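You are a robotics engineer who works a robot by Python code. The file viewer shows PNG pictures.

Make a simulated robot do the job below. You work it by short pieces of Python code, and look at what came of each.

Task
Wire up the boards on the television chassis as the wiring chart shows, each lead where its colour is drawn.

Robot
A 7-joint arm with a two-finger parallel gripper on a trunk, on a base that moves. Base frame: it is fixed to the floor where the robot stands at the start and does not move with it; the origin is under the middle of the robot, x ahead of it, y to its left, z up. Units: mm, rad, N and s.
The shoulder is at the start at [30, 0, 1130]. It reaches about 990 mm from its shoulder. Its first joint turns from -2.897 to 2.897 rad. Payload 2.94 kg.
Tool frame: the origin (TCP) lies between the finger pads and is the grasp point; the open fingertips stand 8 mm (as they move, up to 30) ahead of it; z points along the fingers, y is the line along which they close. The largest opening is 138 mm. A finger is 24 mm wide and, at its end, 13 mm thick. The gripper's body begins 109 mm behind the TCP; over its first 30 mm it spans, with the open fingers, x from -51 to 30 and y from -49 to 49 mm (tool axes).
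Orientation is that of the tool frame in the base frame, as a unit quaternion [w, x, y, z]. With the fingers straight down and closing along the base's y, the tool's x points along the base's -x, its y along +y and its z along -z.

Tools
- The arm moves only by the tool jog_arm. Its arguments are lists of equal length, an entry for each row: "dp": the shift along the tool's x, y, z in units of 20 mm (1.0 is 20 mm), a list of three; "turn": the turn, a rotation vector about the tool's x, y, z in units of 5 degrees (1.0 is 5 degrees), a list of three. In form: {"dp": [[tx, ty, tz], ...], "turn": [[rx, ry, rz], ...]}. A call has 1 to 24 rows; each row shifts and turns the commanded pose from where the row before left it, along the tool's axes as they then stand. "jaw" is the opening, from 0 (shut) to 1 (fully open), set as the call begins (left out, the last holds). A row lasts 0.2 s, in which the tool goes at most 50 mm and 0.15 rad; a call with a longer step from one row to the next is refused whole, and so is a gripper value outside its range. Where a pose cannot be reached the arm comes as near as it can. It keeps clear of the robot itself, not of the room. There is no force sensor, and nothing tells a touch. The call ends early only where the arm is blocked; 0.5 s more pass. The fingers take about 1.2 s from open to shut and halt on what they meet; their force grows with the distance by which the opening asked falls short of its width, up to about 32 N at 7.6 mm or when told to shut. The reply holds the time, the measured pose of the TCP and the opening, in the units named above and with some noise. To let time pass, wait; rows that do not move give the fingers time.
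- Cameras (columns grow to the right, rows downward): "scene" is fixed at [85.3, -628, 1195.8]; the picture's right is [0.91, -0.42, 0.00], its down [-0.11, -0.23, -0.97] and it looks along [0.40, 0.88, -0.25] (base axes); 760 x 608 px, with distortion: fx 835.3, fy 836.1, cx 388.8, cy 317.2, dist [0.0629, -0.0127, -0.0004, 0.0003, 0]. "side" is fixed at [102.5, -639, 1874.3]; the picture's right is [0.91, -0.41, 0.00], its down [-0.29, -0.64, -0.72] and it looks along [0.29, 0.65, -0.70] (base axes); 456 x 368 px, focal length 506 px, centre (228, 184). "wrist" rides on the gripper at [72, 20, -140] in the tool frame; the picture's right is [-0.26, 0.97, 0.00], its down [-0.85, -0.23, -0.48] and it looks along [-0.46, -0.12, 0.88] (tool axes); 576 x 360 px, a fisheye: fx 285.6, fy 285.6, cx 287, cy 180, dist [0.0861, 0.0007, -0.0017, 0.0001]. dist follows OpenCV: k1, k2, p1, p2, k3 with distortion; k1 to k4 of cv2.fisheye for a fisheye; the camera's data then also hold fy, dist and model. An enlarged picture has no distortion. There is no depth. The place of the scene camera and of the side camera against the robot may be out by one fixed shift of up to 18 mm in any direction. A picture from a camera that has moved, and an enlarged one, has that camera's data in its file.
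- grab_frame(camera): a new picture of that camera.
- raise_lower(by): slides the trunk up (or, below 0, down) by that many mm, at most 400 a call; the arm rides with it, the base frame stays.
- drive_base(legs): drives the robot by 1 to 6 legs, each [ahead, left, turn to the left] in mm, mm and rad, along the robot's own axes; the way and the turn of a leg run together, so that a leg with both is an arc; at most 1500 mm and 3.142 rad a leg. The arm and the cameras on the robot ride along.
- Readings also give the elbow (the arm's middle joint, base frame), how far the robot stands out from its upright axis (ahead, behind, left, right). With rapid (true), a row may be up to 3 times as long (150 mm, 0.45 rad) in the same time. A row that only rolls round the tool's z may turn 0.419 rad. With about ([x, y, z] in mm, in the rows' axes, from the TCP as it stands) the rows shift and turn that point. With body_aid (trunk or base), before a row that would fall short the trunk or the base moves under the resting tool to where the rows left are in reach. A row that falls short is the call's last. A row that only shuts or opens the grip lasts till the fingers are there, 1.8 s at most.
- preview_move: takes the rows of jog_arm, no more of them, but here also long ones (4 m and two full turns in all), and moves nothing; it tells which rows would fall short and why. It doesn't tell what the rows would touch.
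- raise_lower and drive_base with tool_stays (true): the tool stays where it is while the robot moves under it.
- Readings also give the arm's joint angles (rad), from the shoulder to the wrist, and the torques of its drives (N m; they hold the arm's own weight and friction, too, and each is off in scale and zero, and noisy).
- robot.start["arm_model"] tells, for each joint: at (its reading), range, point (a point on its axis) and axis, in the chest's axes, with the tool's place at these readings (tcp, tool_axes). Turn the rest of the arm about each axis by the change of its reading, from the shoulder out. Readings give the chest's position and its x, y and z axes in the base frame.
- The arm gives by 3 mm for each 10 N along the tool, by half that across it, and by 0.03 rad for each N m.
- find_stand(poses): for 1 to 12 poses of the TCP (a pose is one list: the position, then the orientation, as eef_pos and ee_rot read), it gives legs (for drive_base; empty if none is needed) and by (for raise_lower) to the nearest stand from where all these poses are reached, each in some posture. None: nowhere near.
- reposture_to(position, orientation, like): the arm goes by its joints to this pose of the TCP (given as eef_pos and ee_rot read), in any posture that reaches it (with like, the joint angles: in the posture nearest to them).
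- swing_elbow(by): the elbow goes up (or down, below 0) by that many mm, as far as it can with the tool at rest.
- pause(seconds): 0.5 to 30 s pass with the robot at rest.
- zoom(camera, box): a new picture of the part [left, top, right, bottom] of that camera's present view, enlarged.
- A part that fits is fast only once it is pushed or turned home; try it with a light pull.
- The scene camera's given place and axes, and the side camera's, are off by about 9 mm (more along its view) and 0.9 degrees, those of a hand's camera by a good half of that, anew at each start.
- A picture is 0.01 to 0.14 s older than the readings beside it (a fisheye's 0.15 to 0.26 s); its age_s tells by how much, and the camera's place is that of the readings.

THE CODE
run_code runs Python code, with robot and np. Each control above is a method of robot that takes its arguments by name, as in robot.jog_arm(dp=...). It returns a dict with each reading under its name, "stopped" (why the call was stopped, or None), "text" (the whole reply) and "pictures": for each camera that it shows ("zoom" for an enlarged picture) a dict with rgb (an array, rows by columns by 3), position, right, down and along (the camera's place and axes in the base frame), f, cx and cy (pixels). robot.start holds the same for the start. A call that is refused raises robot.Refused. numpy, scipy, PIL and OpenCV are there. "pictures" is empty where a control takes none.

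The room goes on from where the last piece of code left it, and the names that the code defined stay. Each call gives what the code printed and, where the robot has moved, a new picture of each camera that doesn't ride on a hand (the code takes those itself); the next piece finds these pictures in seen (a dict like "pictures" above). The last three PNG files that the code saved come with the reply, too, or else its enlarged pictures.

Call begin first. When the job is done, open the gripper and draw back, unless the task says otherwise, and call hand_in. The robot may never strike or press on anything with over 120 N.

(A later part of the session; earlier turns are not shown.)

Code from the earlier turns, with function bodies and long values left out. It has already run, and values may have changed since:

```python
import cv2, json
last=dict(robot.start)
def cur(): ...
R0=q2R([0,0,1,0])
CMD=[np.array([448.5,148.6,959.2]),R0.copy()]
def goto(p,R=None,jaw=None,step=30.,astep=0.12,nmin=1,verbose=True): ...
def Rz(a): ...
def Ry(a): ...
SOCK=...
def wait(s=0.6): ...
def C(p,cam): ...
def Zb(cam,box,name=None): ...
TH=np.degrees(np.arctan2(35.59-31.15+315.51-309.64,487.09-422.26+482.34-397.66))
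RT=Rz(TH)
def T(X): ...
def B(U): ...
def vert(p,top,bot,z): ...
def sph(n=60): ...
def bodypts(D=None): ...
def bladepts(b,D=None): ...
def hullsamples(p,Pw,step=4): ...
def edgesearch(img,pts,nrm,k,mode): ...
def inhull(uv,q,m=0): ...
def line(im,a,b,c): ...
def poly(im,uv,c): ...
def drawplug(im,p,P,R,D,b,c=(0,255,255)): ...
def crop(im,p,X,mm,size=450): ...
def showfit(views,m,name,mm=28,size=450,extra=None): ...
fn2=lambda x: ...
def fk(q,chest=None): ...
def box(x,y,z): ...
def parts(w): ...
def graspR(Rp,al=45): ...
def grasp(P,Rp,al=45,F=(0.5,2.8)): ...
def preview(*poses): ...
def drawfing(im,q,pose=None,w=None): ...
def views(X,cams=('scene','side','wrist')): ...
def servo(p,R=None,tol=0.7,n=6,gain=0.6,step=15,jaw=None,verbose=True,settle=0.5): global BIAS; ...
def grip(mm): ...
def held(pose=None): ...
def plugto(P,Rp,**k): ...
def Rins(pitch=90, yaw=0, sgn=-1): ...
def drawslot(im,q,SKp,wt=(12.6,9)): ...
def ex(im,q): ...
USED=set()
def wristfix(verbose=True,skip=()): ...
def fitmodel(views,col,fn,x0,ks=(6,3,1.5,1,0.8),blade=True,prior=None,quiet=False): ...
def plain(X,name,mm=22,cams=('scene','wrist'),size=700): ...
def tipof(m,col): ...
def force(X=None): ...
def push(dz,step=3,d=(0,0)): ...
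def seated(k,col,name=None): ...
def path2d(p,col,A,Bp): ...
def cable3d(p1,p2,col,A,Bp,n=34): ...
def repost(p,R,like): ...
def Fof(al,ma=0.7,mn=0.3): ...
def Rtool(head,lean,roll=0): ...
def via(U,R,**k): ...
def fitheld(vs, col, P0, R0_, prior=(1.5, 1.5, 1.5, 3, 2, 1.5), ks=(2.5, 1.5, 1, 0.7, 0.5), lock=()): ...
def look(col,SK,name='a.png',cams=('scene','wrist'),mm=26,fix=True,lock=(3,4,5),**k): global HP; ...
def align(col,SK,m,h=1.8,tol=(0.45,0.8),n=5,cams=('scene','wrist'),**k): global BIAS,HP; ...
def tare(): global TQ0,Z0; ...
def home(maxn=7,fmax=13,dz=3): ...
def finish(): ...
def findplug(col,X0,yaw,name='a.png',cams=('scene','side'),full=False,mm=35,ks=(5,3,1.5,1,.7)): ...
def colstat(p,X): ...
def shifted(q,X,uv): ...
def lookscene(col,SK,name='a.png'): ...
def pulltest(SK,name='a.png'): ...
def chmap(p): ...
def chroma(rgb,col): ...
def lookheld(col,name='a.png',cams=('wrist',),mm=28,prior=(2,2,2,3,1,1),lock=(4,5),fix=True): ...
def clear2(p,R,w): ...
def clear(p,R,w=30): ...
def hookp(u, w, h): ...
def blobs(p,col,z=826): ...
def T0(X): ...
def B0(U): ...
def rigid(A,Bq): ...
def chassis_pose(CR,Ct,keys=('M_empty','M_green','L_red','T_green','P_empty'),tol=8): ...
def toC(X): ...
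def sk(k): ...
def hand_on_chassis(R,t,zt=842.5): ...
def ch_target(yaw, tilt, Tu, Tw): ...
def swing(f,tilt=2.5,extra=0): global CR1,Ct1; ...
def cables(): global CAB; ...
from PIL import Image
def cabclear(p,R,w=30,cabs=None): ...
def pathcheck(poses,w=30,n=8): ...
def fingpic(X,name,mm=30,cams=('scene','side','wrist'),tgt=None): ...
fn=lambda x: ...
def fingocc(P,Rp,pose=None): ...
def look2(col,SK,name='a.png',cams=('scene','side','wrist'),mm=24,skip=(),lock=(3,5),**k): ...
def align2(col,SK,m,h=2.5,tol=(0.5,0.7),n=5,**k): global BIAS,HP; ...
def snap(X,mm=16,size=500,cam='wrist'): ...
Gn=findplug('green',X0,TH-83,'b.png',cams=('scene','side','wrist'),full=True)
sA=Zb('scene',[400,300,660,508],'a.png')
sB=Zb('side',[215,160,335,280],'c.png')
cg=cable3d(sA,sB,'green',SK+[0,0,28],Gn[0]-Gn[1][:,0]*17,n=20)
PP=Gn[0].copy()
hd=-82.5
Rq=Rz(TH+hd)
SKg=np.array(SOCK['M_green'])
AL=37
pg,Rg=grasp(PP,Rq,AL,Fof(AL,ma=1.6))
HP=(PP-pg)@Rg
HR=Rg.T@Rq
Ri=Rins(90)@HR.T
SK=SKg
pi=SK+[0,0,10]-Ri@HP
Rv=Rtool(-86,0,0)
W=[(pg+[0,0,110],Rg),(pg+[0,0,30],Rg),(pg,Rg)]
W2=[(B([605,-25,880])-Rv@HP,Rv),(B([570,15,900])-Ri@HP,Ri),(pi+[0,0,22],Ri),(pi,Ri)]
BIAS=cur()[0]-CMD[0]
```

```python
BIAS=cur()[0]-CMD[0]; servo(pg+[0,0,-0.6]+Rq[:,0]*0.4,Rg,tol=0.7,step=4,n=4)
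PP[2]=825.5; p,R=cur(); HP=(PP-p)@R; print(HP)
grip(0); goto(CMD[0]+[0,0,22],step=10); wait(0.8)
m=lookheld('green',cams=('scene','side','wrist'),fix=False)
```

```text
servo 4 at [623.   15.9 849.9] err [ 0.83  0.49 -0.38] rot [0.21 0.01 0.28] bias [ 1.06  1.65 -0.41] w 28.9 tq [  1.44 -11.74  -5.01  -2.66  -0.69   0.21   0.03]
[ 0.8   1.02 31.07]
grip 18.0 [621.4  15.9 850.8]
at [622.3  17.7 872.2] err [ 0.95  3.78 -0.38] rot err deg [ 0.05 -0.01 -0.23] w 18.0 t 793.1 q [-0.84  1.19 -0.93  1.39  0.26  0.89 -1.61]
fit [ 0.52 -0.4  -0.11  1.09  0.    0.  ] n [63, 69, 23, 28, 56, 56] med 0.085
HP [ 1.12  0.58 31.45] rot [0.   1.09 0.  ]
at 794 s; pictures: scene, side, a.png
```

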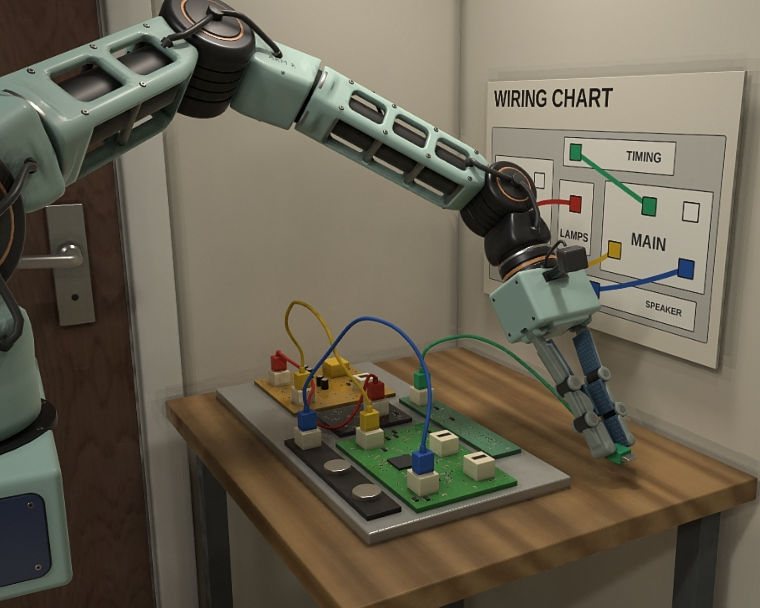

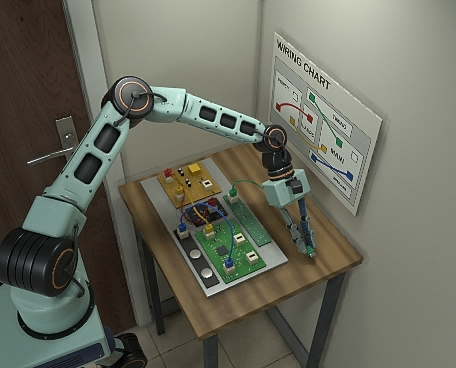

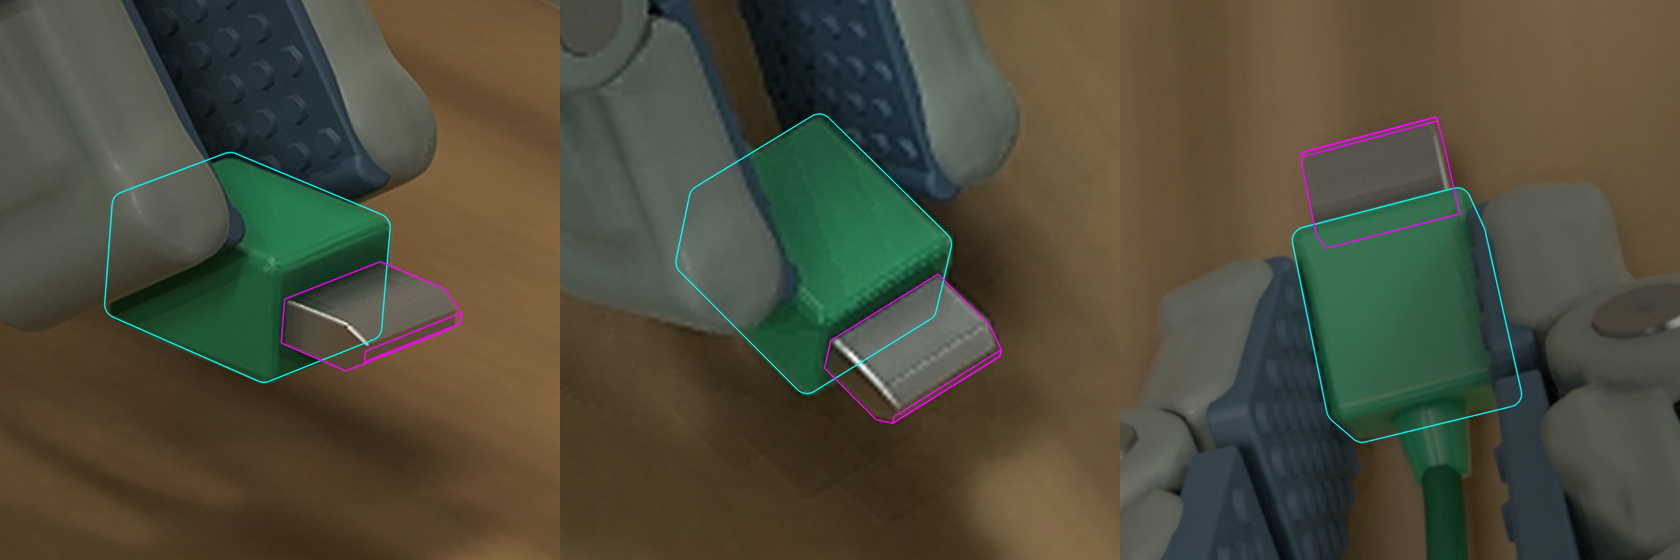

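```python
p,R=cur(); HP=(m[0]-p)@R; HP0=HP.copy(); HR=Rg.T@Rq@Ry(0.5); Ri=Rins(90)@HR.T
del CAB['green']
Us=[([605,-25,885],Rv),([570,10,905],Ri),([520,50,905],Ri)]
W=[(B(U)-R_@HP,R_) for U,R_ in Us]; pathcheck(W,18); preview(*W)
for U,R_ in Us: via(U,R_)
wait(0.8); print(last['elbow'])
Zb('scene',[380,280,620,472],'a.png'); Zb('side',[190,150,320,280],'b.png');
```

```text
leg to [606. -24. 916.] walls/height [ 76. 244.  22.] {'yel': ('body', 149), 'blue': ('body', 116), 'red': ('body', 154)}
leg to [571. -14. 925.] walls/height [ 76. 401.  67.] {'yel': ('fr', 157), 'blue': ('fr', 99), 'red': ('fr', 193)}
leg to [521.  26. 925.] walls/height [111. 385.  78.] {'yel': ('fr', 96), 'blue': ('fr', 46), 'red': ('fr', 142)}
every row is in reach
clear [ 76 401  67]
at [606.8  21.  915.8] err [ 1.09  3.13 -0.65] rot err deg [ 0.09 -0.08 -0.08] w 18.0 t 795.9 q [-0.43  0.86 -0.63  1.44  0.55  1.03 -2.03]
clear [111 425  78]
at [570.2  25.1 926.7] err [-0.01  0.08  1.66] rot err deg [0.04 0.17 0.11] w 18.0 t 798.4 q [ 0.15  0.97 -0.27  1.39  1.03  1.49 -2.48]
clear [161 385  78]
at [515.9  62.3 926.8] err [-1.68  0.82  1.76] rot err deg [-0.21  0.12  0.  ] w 18.0 t 799.7 q [ 0.11  0.84 -0.25  1.67  1.04  1.37 -2.58]
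[315.1, -41.6, 1345.7]
at 801 s; pictures: scene, side, a.png, b.png
```

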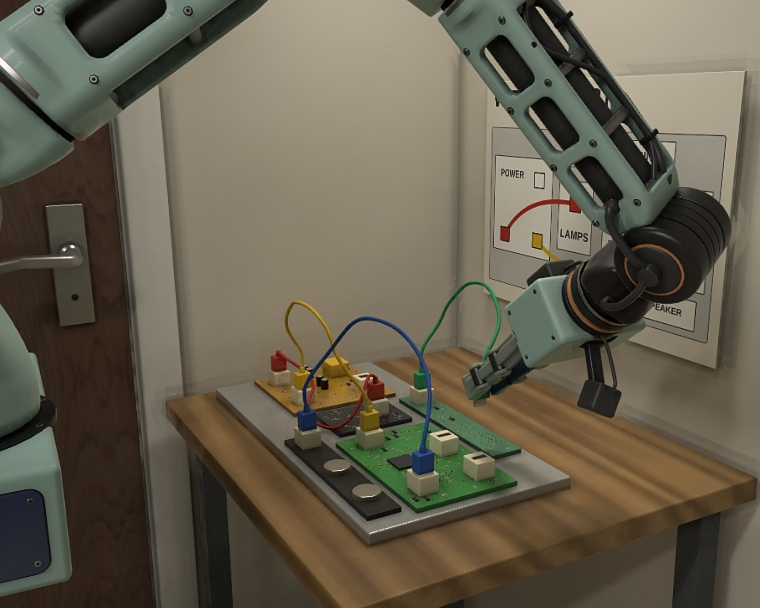

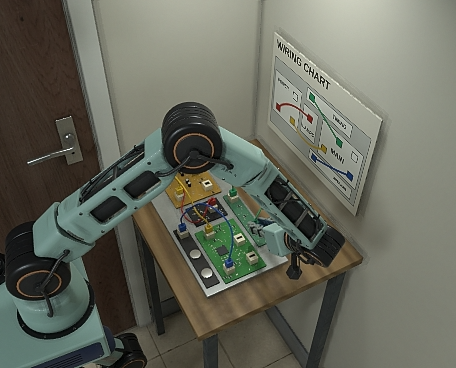

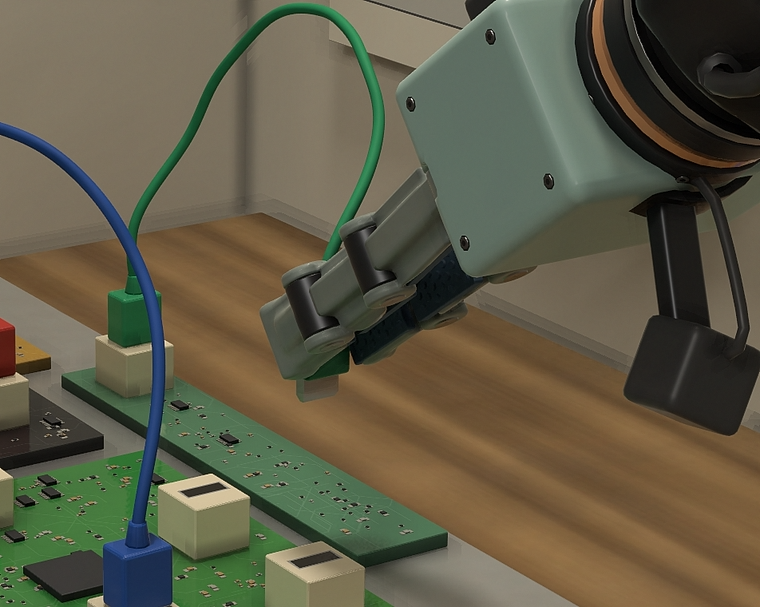

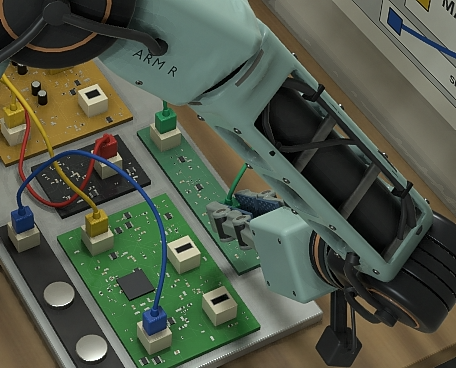

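```python
U=T(SK)+[0,0,10+9.5+10]; pathcheck([(B(U)-Ri@HP,Ri)],18)
via(U+[8,-2,4],Ri,step=12); via(U+[0.5,-1,-0.5],Ri,step=6); wait(0.8)
m=look('green',SK)
```

```text
leg to [487.  44. 905.] walls/height [161. 367.  58.] {'yel': ('fr', 58), 'blue': ('fr', 13), 'red': ('fr', 117)}
clear [187 369  62]
at [489.7  76.2 908.2] err [-1.49  0.69 -1.09] rot err deg [-0.21  0.27  0.08] w 18.0 t 801.6 q [ 0.08  0.82 -0.26  1.78  1.07  1.31 -2.66]
clear [194 368  57]
at [482.5  76.8 903.3] err [-1.14  0.81 -1.49] rot err deg [-0.1   0.24 -0.03] w 18.0 t 802.3 q [ 0.09  0.82 -0.26  1.81  1.07  1.3  -2.68]
wristfix [-0.51 -1.06 -0.52  0.08 -0.05 -0.  ] [('M_empty', [-0.0, -0.0]), ('M_green', [-0.0, 0.0])]
fit [ 0.81 -1.01  0.91  0.    0.    0.  ] n [31, 38, 64, 63] med 0.04
tip-socket (u,w,z) [ 0.22 -1.41  8.86] axis [-0. -0. -1.] width axis [ 1.  0. -0.]
HP [ 1.05 -0.15 30.05]
at 803 s; pictures: scene, side, a.png
```

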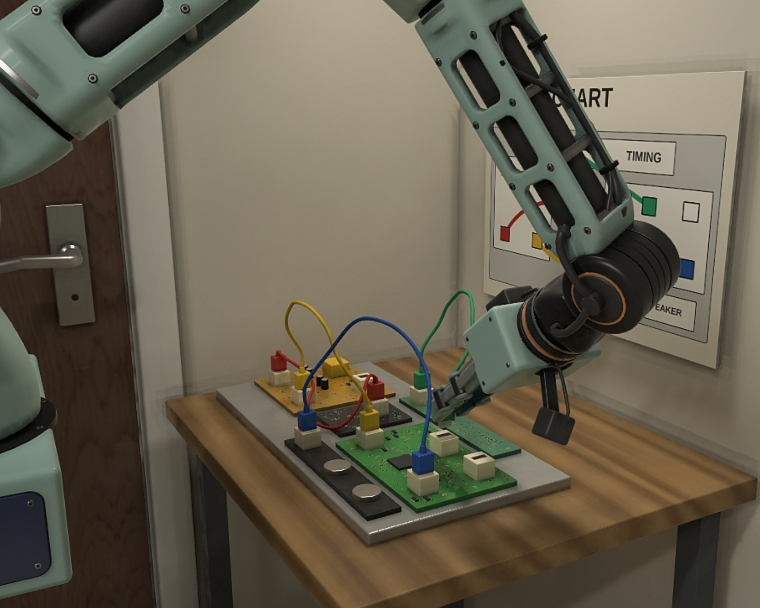

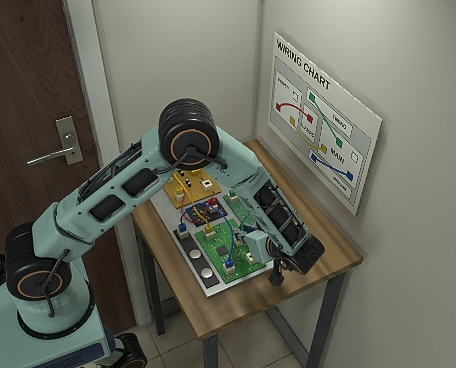

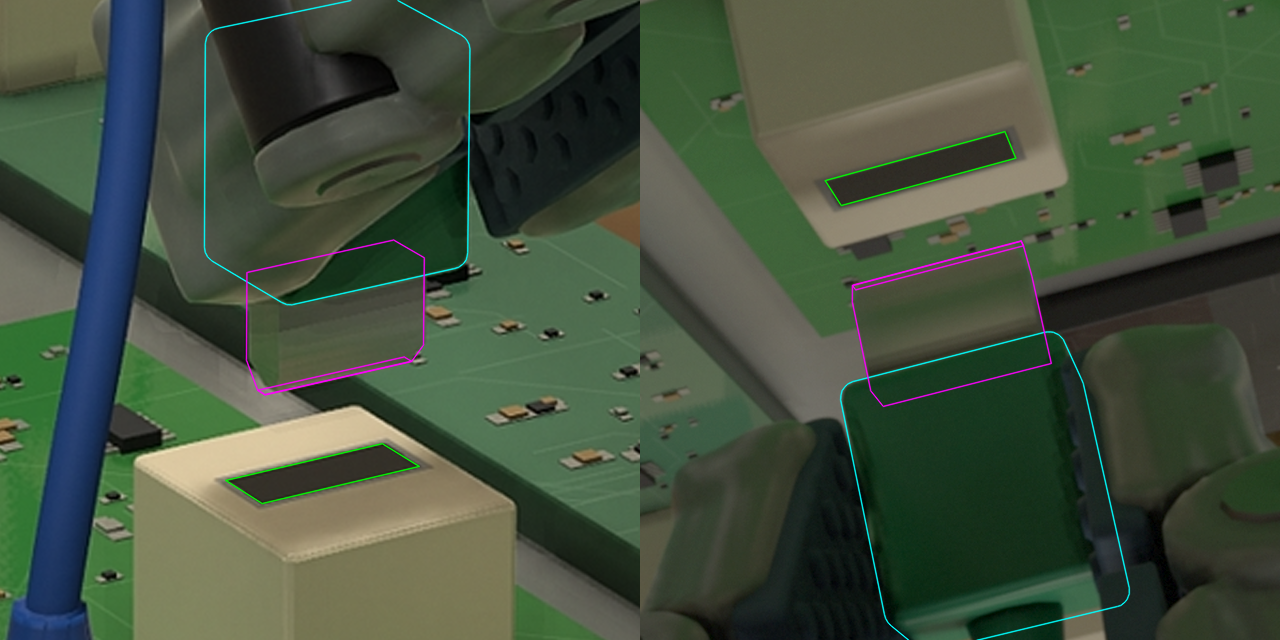

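```python
m=align('green',SK,m,h=2.8,tol=(0.5,0.8),n=4)
```

```text
wristfix [-0.73  1.21 -0.2  -0.02  0.32 -0.09] [('M_empty', [-0.03, 0.01]), ('M_green', [0.03, -0.0])]
fit [-0.3  -0.25  0.07  0.    0.    0.  ] n [28, 41, 61, 63] med 0.058
tip-socket (u,w,z) [1.19 0.39 2.63] axis [-0. -0. -1.] width axis [ 1. -0. -0.]
HP [ 1.13  0.16 29.83]
wristfix [-0.72 -0.05  0.07  0.05 -0.05 -0.03] [('M_empty', [-0.0, 0.0]), ('M_green', [0.0, -0.0])]
fit [-0.74  0.5  -2.17  0.    0.    0.  ] n [32, 39, 59, 60] med 0.058
tip-socket (u,w,z) [0.3  0.79 2.69] axis [-0. -0. -1.] width axis [ 1.  0. -0.]
HP [ 2.51  0.85 31.59]
aligned
at 806 s; pictures: scene, side, a.png
```

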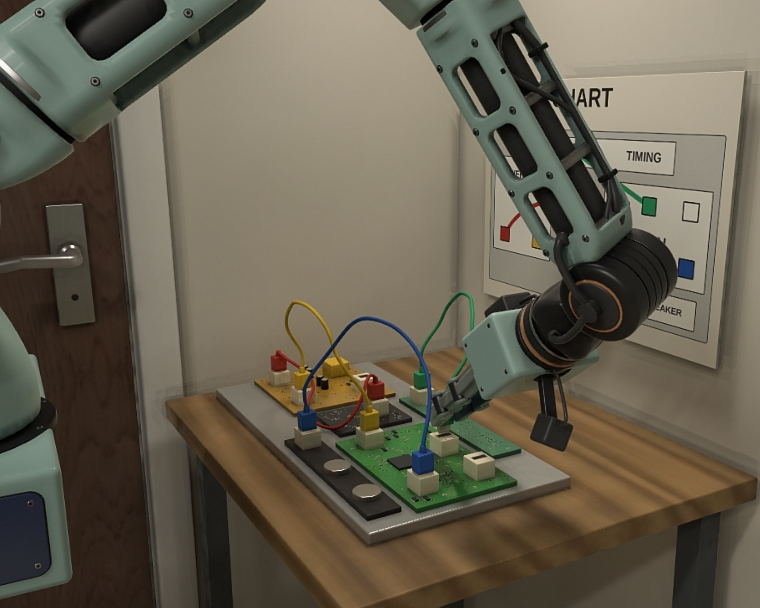

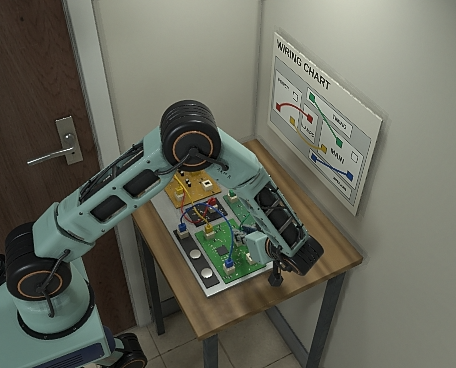

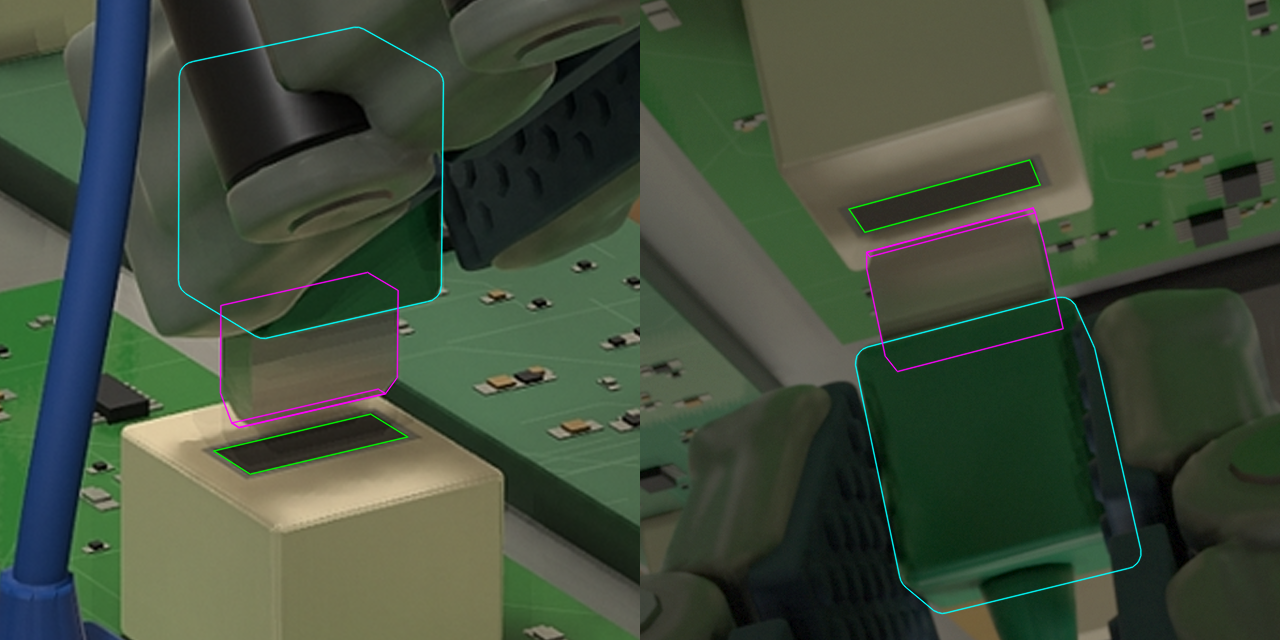

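```python
USED.add('M_green'); tare(); push(6.5,d=(-0.1,-0.3))
plain(SK+[0,0,6],'a.png',mm=18)
```

```text
tare at [483.7  78.6 899.2] meas-cmd [1.07 1.49 0.36]
push 6.5 at [484.7  78.2 892.3] meas-cmd [ 2.15  1.4  -0.04] rot [0.08 0.21 0.04] w 18.0 F [ 0.67  0.85 -3.19]
at 809 s; pictures: scene, side, a.png
```

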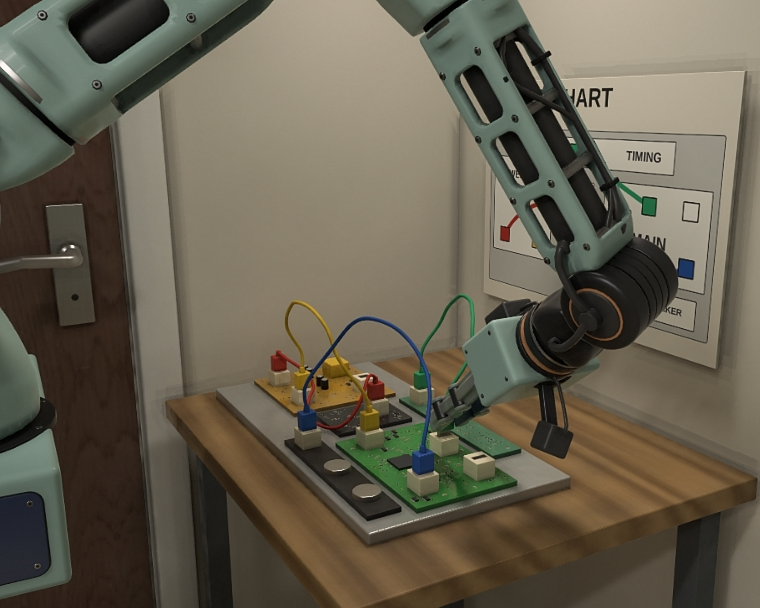

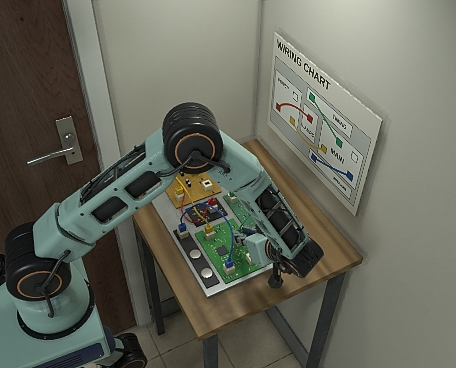

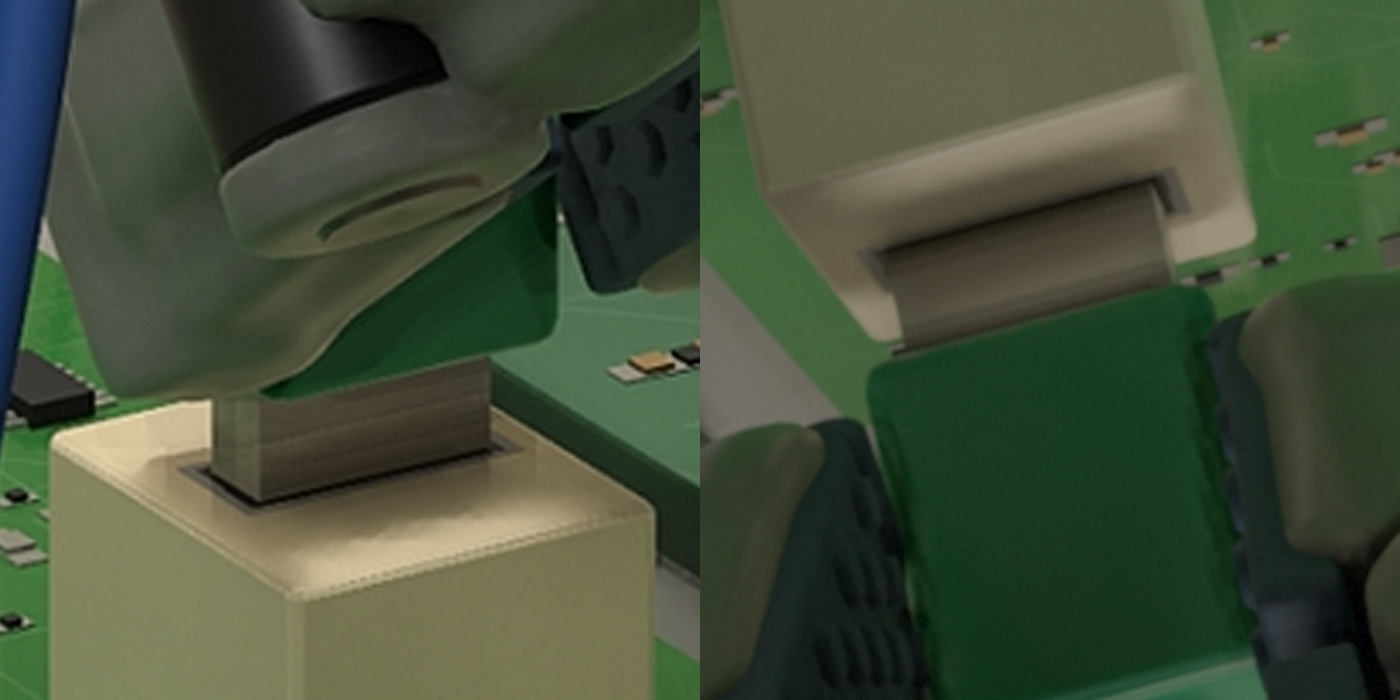

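```python
home(maxn=7,fmax=11.5)
plain(SK+[0,0,6],'a.png',mm=18)
```

```text
push 3 at [484.4  77.5 892.3] meas-cmd [1.85 0.7  2.96] rot [0.44 0.22 0.04] w 18.0 F [ 0.84  1.09 -5.68]
push 3 at [483.8  77.4 889.5] meas-cmd [1.25 0.6  3.16] rot [0.55 0.19 0.3 ] w 18.0 F [ 1.24  1.17 -7.89]
push 3 at [483.5  77.3 887. ] meas-cmd [0.95 0.5  3.66] rot [0.44 0.15 0.19] w 18.0 F [ 1.27  0.98 -6.68]
push 3 at [482.9  77.6 885.2] meas-cmd [0.35 0.8  4.86] rot [ 0.52 -0.07  0.08] w 18.0 F [-0.41  2.09 -9.56]
push 3 at [483.   77.4 884.9] meas-cmd [0.45 0.6  7.56] rot [0.99 0.13 0.26] w 18.0 F [  0.49   2.02 -13.97]
travel 14.300000000000068
at 814 s; pictures: scene, side, a.png
```

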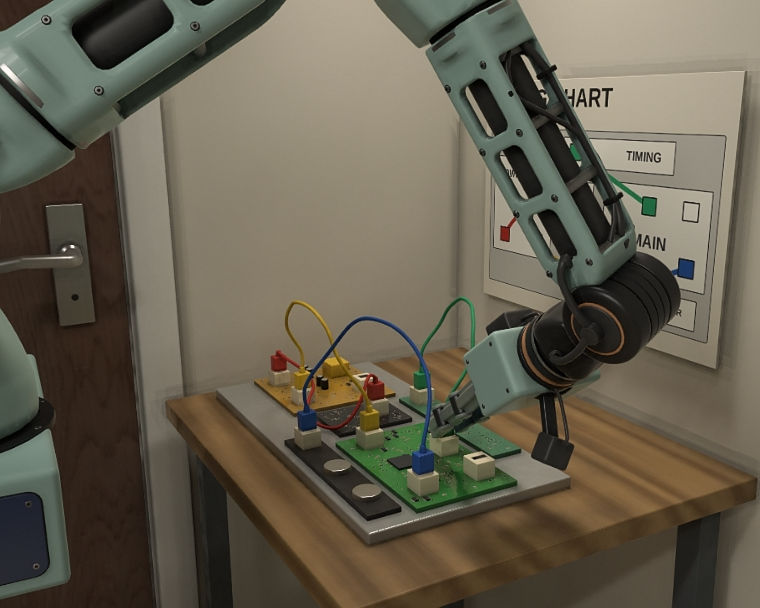

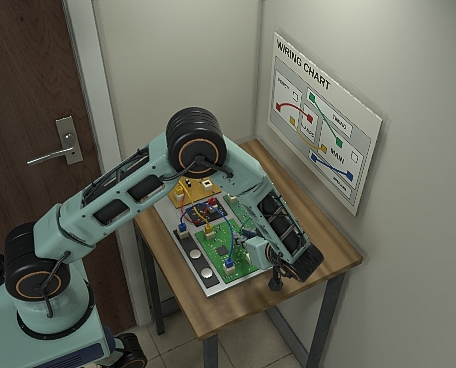

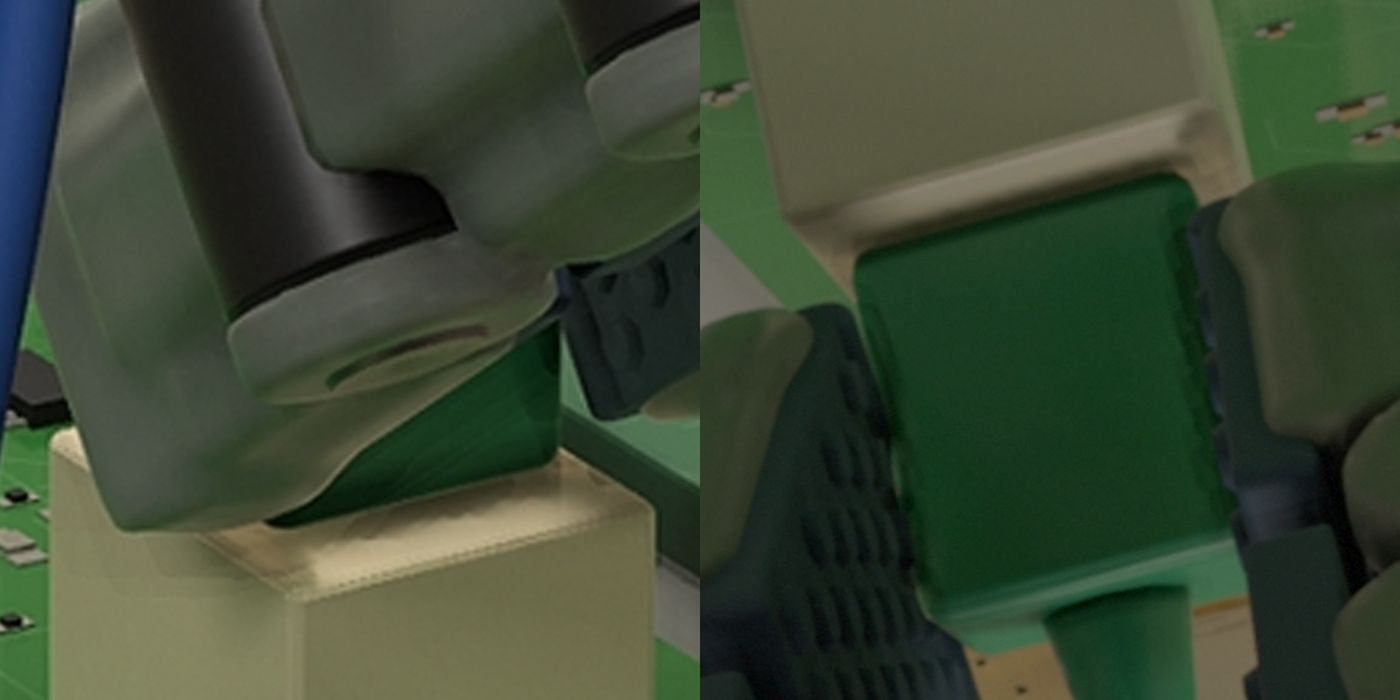

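```python
sn=lambda:snap(SK+[0,0,4],cam='scene')
i1=sn(); gap=cur()[0][2]-CMD[0][2]; push(-gap); push(-3.5); i2=sn(); push(6); push(4); i3=sn(); gap=cur()[0][2]-CMD[0][2]; push(-gap+0.5)
Image.fromarray(np.hstack([i1,i2,i3])).save('a.png')
```

```text
push -7.5605191173151525 at [482.9  77.9 885.3] meas-cmd [0.35 1.1  0.4 ] rot [ 0.08  0.06 -0.03] w 18.0 F [-0.66  1.15 -2.07]
push -3.5 at [483.1  78.3 886.4] meas-cmd [ 0.55  1.5  -2.  ] rot [-0.54  0.37  0.22] w 18.0 F [1.33 2.04 4.45]
push 6 at [483.1  77.6 885.3] meas-cmd [0.55 0.8  2.9 ] rot [0.37 0.07 0.15] w 18.0 F [ 1.2   1.87 -5.82]
push 4 at [483.2  77.2 884.9] meas-cmd [0.65 0.4  6.5 ] rot [1.13 0.13 0.26] w 18.0 F [  1.85   1.99 -12.82]
push -5.999999999999886 at [483.2  77.8 885.3] meas-cmd [0.65 1.   0.9 ] rot [0.15 0.21 0.22] w 18.0 F [ 2.09  2.13 -2.28]
at 821 s; pictures: scene, side, a.png
```

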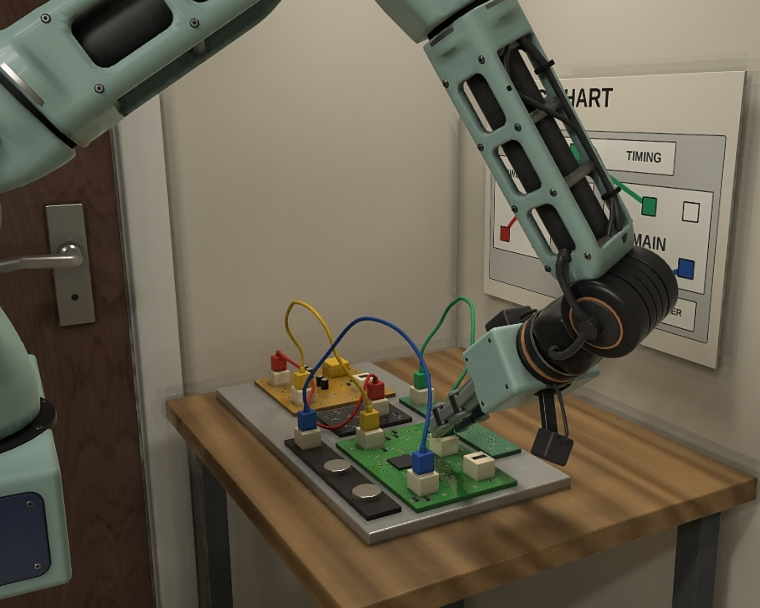

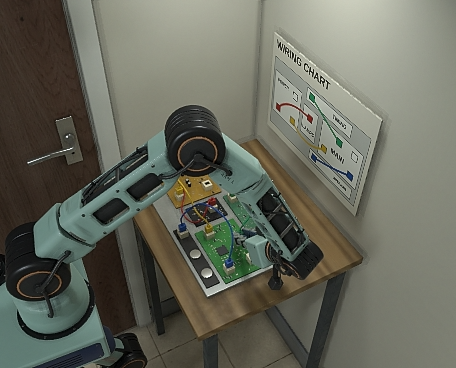

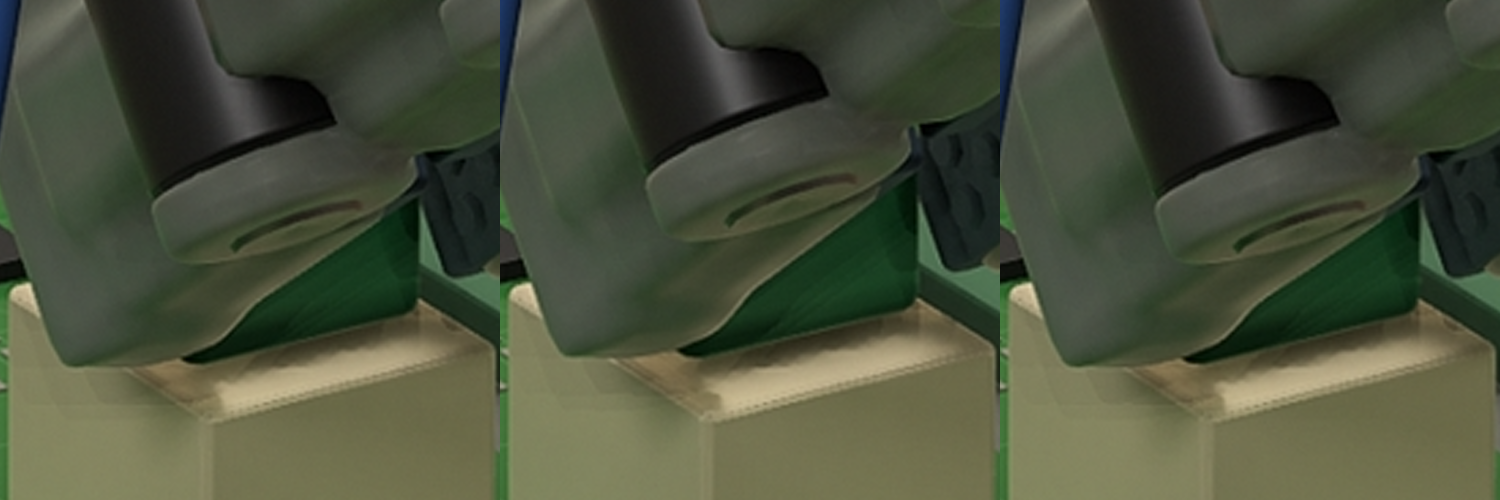

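```python
grip(26)
Image.fromarray((255*(robot.grab_frame(camera='wrist')['pictures']['wrist']['rgb']/255.)**0.7).astype(np.uint8)).resize((1152,720)).save('c.png')
Zb('scene',[380,280,620,472],'a.png'); Zb('side',[200,190,300,290],'b.png')
zt=CMD[1][:,2]; W=[(CMD[0]-zt*35+[0,0,1.5],CMD[1].copy()),(CMD[0]-zt*100+B([15,-10,0]),CMD[1].copy())]; pathcheck(W,26); preview(*W)
```

```text
grip 26.0 [484.   78.3 883.3]
leg to [487.  16. 907.] walls/height [195. 368.  37.] {'yel': ('fr', 55), 'blue': ('fr', 12), 'red': ('fr', 111)}
leg to [502. -46. 945.] walls/height [180. 395.  60.] {'yel': ('fr', 81), 'blue': ('fr', 12), 'red': ('fr', 144)}
every row is in reach
at 822 s; pictures: scene, side, c.png, a.png, b.png
```

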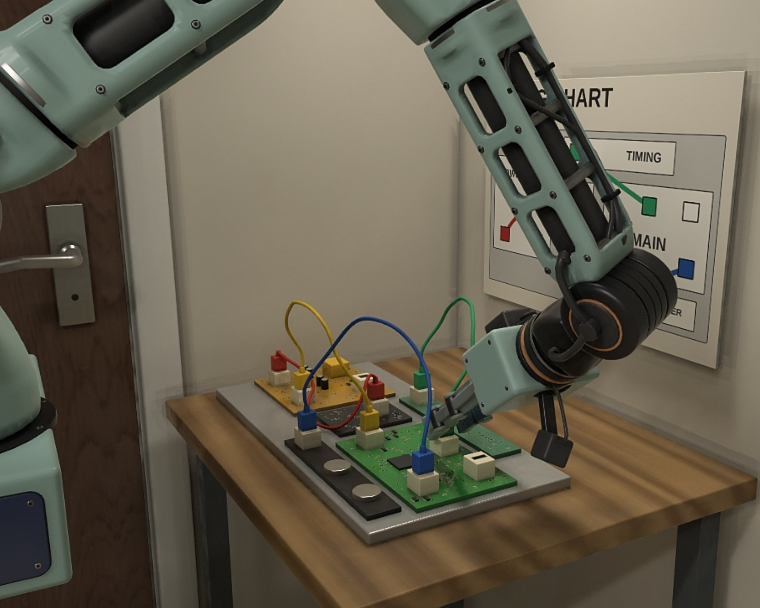

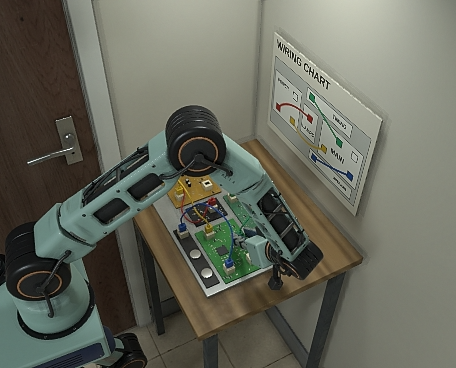

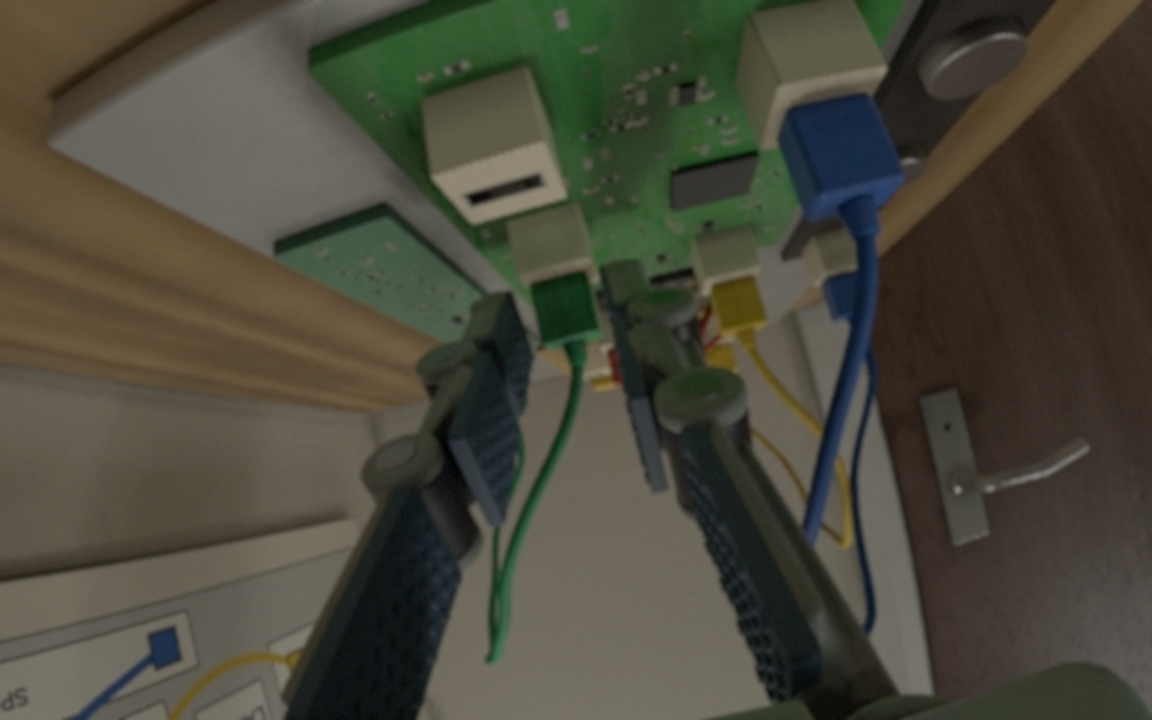

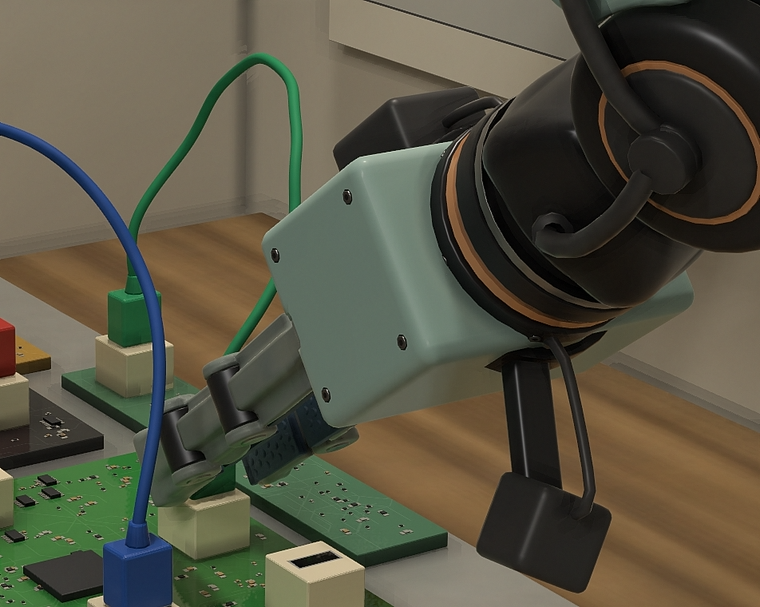

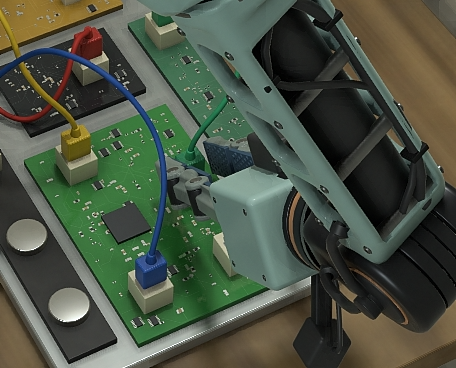

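```python
W=[(CMD[0]-zt*32+B([2,0,1.5]),CMD[1].copy()),(CMD[0]-zt*110+B([25,-15,0]),CMD[1].copy())]; pathcheck(W,26)
goto(*W[0],step=8); goto(*W[1],step=15); wait(0.8)
Zb('scene',[380,280,620,472],'a.png')
```

```text
leg to [489.  18. 905.] walls/height [193. 368.  37.] {'yel': ('fr', 55), 'blue': ('fr', 12), 'red': ('fr', 111)}
leg to [512. -59. 951.] walls/height [170. 393.  58.] {'yel': ('fr', 79), 'blue': ('fr', 14), 'red': ('fr', 141)}
at [487.4  52.3 904.6] err [ 1.11  0.69 -0.78] rot err deg [0.01 0.2  0.22] w 26.0 t 823.3 q [ 0.13  0.84 -0.27  1.76  1.04  1.34 -2.69]
at [514.9 -23.1 949.7] err [ 0.37  0.41 -1.66] rot err deg [-0.1   0.09  0.26] w 26.0 t 825.1 q [ 0.22  0.86 -0.33  1.55  0.96  1.53 -2.6 ]
at 826 s; pictures: scene, side, a.png
```

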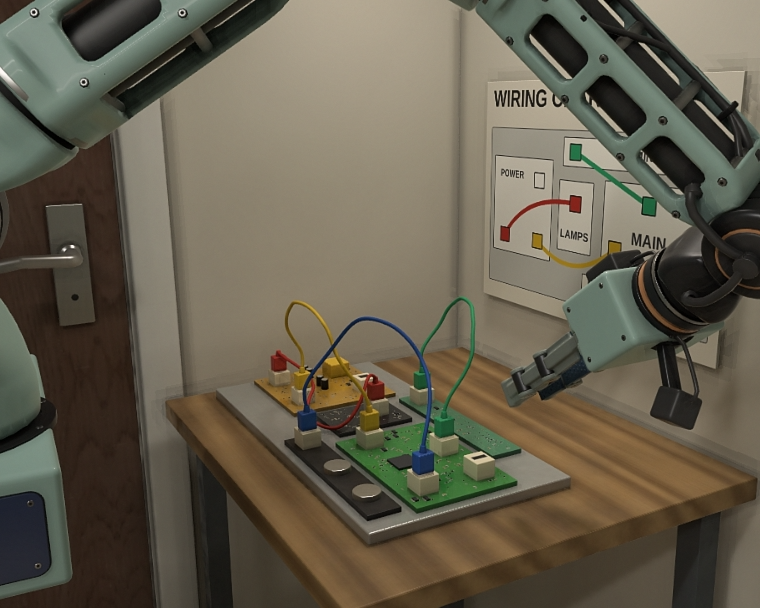

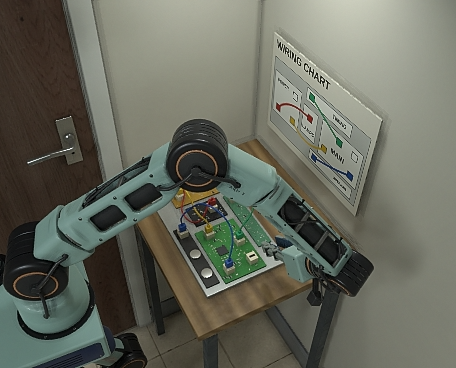

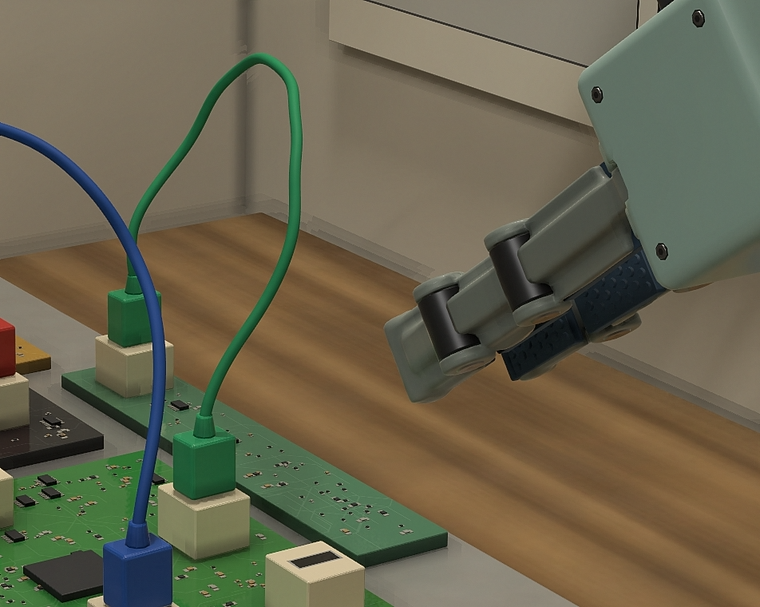

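```python
W=[(CMD[0]+B([0,-10,170]),CMD[1].copy()),(B([510,60,1140]),Rtool(90,0,180)),(np.array([480,200,1140.]),RT@R0)]; pathcheck(W,80); preview(*W)
goto(*W[0],step=25); goto(*W[1]); goto(*W[2],jaw=1.0,astep=0.15); wait(4)
for k,c in (('P_red','red'),('L_red','red'),('P_yel','yel'),('M_yel','yel'),('S_blue','blue'),('M_blue','blue'),('T_green','green'),('M_green','green')):
    print(k,seated(k,c).round(2))
ims=[]
for k in ('P_red','L_red','P_yel','M_yel','S_blue','M_blue','T_green','M_green'):
    im=snap(np.array(SOCK[k])+[0,0,8],mm=22,size=400,cam='scene').copy(); cv2.putText(im,k,(8,24),cv2.FONT_HERSHEY_SIMPLEX,0.7,(255,255,255),2); ims.append(im)
Image.fromarray(np.vstack([np.hstack(ims[:4]),np.hstack(ims[4:])])).save('a.png')
Zb('scene',[470,55,755,380],'b.png'); Zb('side',[130,150,300,305],'c.png');
```

```text
leg to [ 512.  -69. 1121.] walls/height [169. 470. 104.] {'yel': ('fr', 160), 'blue': ('fr', 49), 'red': ('fr', 229)}
leg to [ 510.   60. 1140.] walls/height [169. 317. 274.] {'yel': ('fr', 176), 'blue': ('fr', 128), 'red': ('fr', 259)}
leg to [ 493.  167. 1140.] walls/height [171. 209. 291.] {'yel': ('fr', 144), 'blue': ('fr', 127), 'red': ('fr', 226)}
every row is in reach
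at [ 517.4  -33.6 1121.5] err [ 2.19 -0.12  0.14] rot err deg [-0.21  0.12  0.  ] w 26.0 t 827.7 q [ 0.23  0.62 -0.35  1.42  0.9   1.77 -2.34]
at [ 504.5   95.8 1139.1] err [-0.16  0.86 -0.9 ] rot err deg [-0.01  0.16  0.03] w 26.0 t 829.7 q [-0.53  0.32 -0.42  1.52  0.13  1.33 -1.55]
at [ 480.7  202.3 1138.3] err [ 0.7  2.3 -1.7] rot err deg [ 0.12 -0.23 -0.16] w 138.1 t 832.2 q [-0.88  0.37 -0.61  1.49  0.21  1.34  0.19]
fit [ 0.58  0.59 -0.07] n [77, 29] med 0.089
P_red [ 0.58  0.59 -0.07]
fit [ 0.    0.74 -0.35] n [91, 28] med 0.224
L_red [ 0.    0.74 -0.35]
fit [ 0.23  0.31 -0.01] n [59, 36] med 0.096
P_yel [ 0.23  0.31 -0.01]
fit [ 0.34  0.32 -0.21] n [93, 38] med 0.077
M_yel [ 0.34  0.32 -0.21]
fit [ 0.58  0.31 -0.14] n [61, 34] med 0.039
S_blue [ 0.58  0.31 -0.14]
fit [ 0.07  0.53 -0.04] n [88, 40] med 0.089
M_blue [ 0.07  0.53 -0.04]
fit [ 0.71  0.35 -0.16] n [63, 41] med 0.059
T_green [ 0.71  0.35 -0.16]
fit [ 0.43  0.32 -0.22] n [94, 30] med 0.071
M_green [ 0.43  0.32 -0.22]
at 836 s; pictures: scene, side, a.png, b.png, c.png
```

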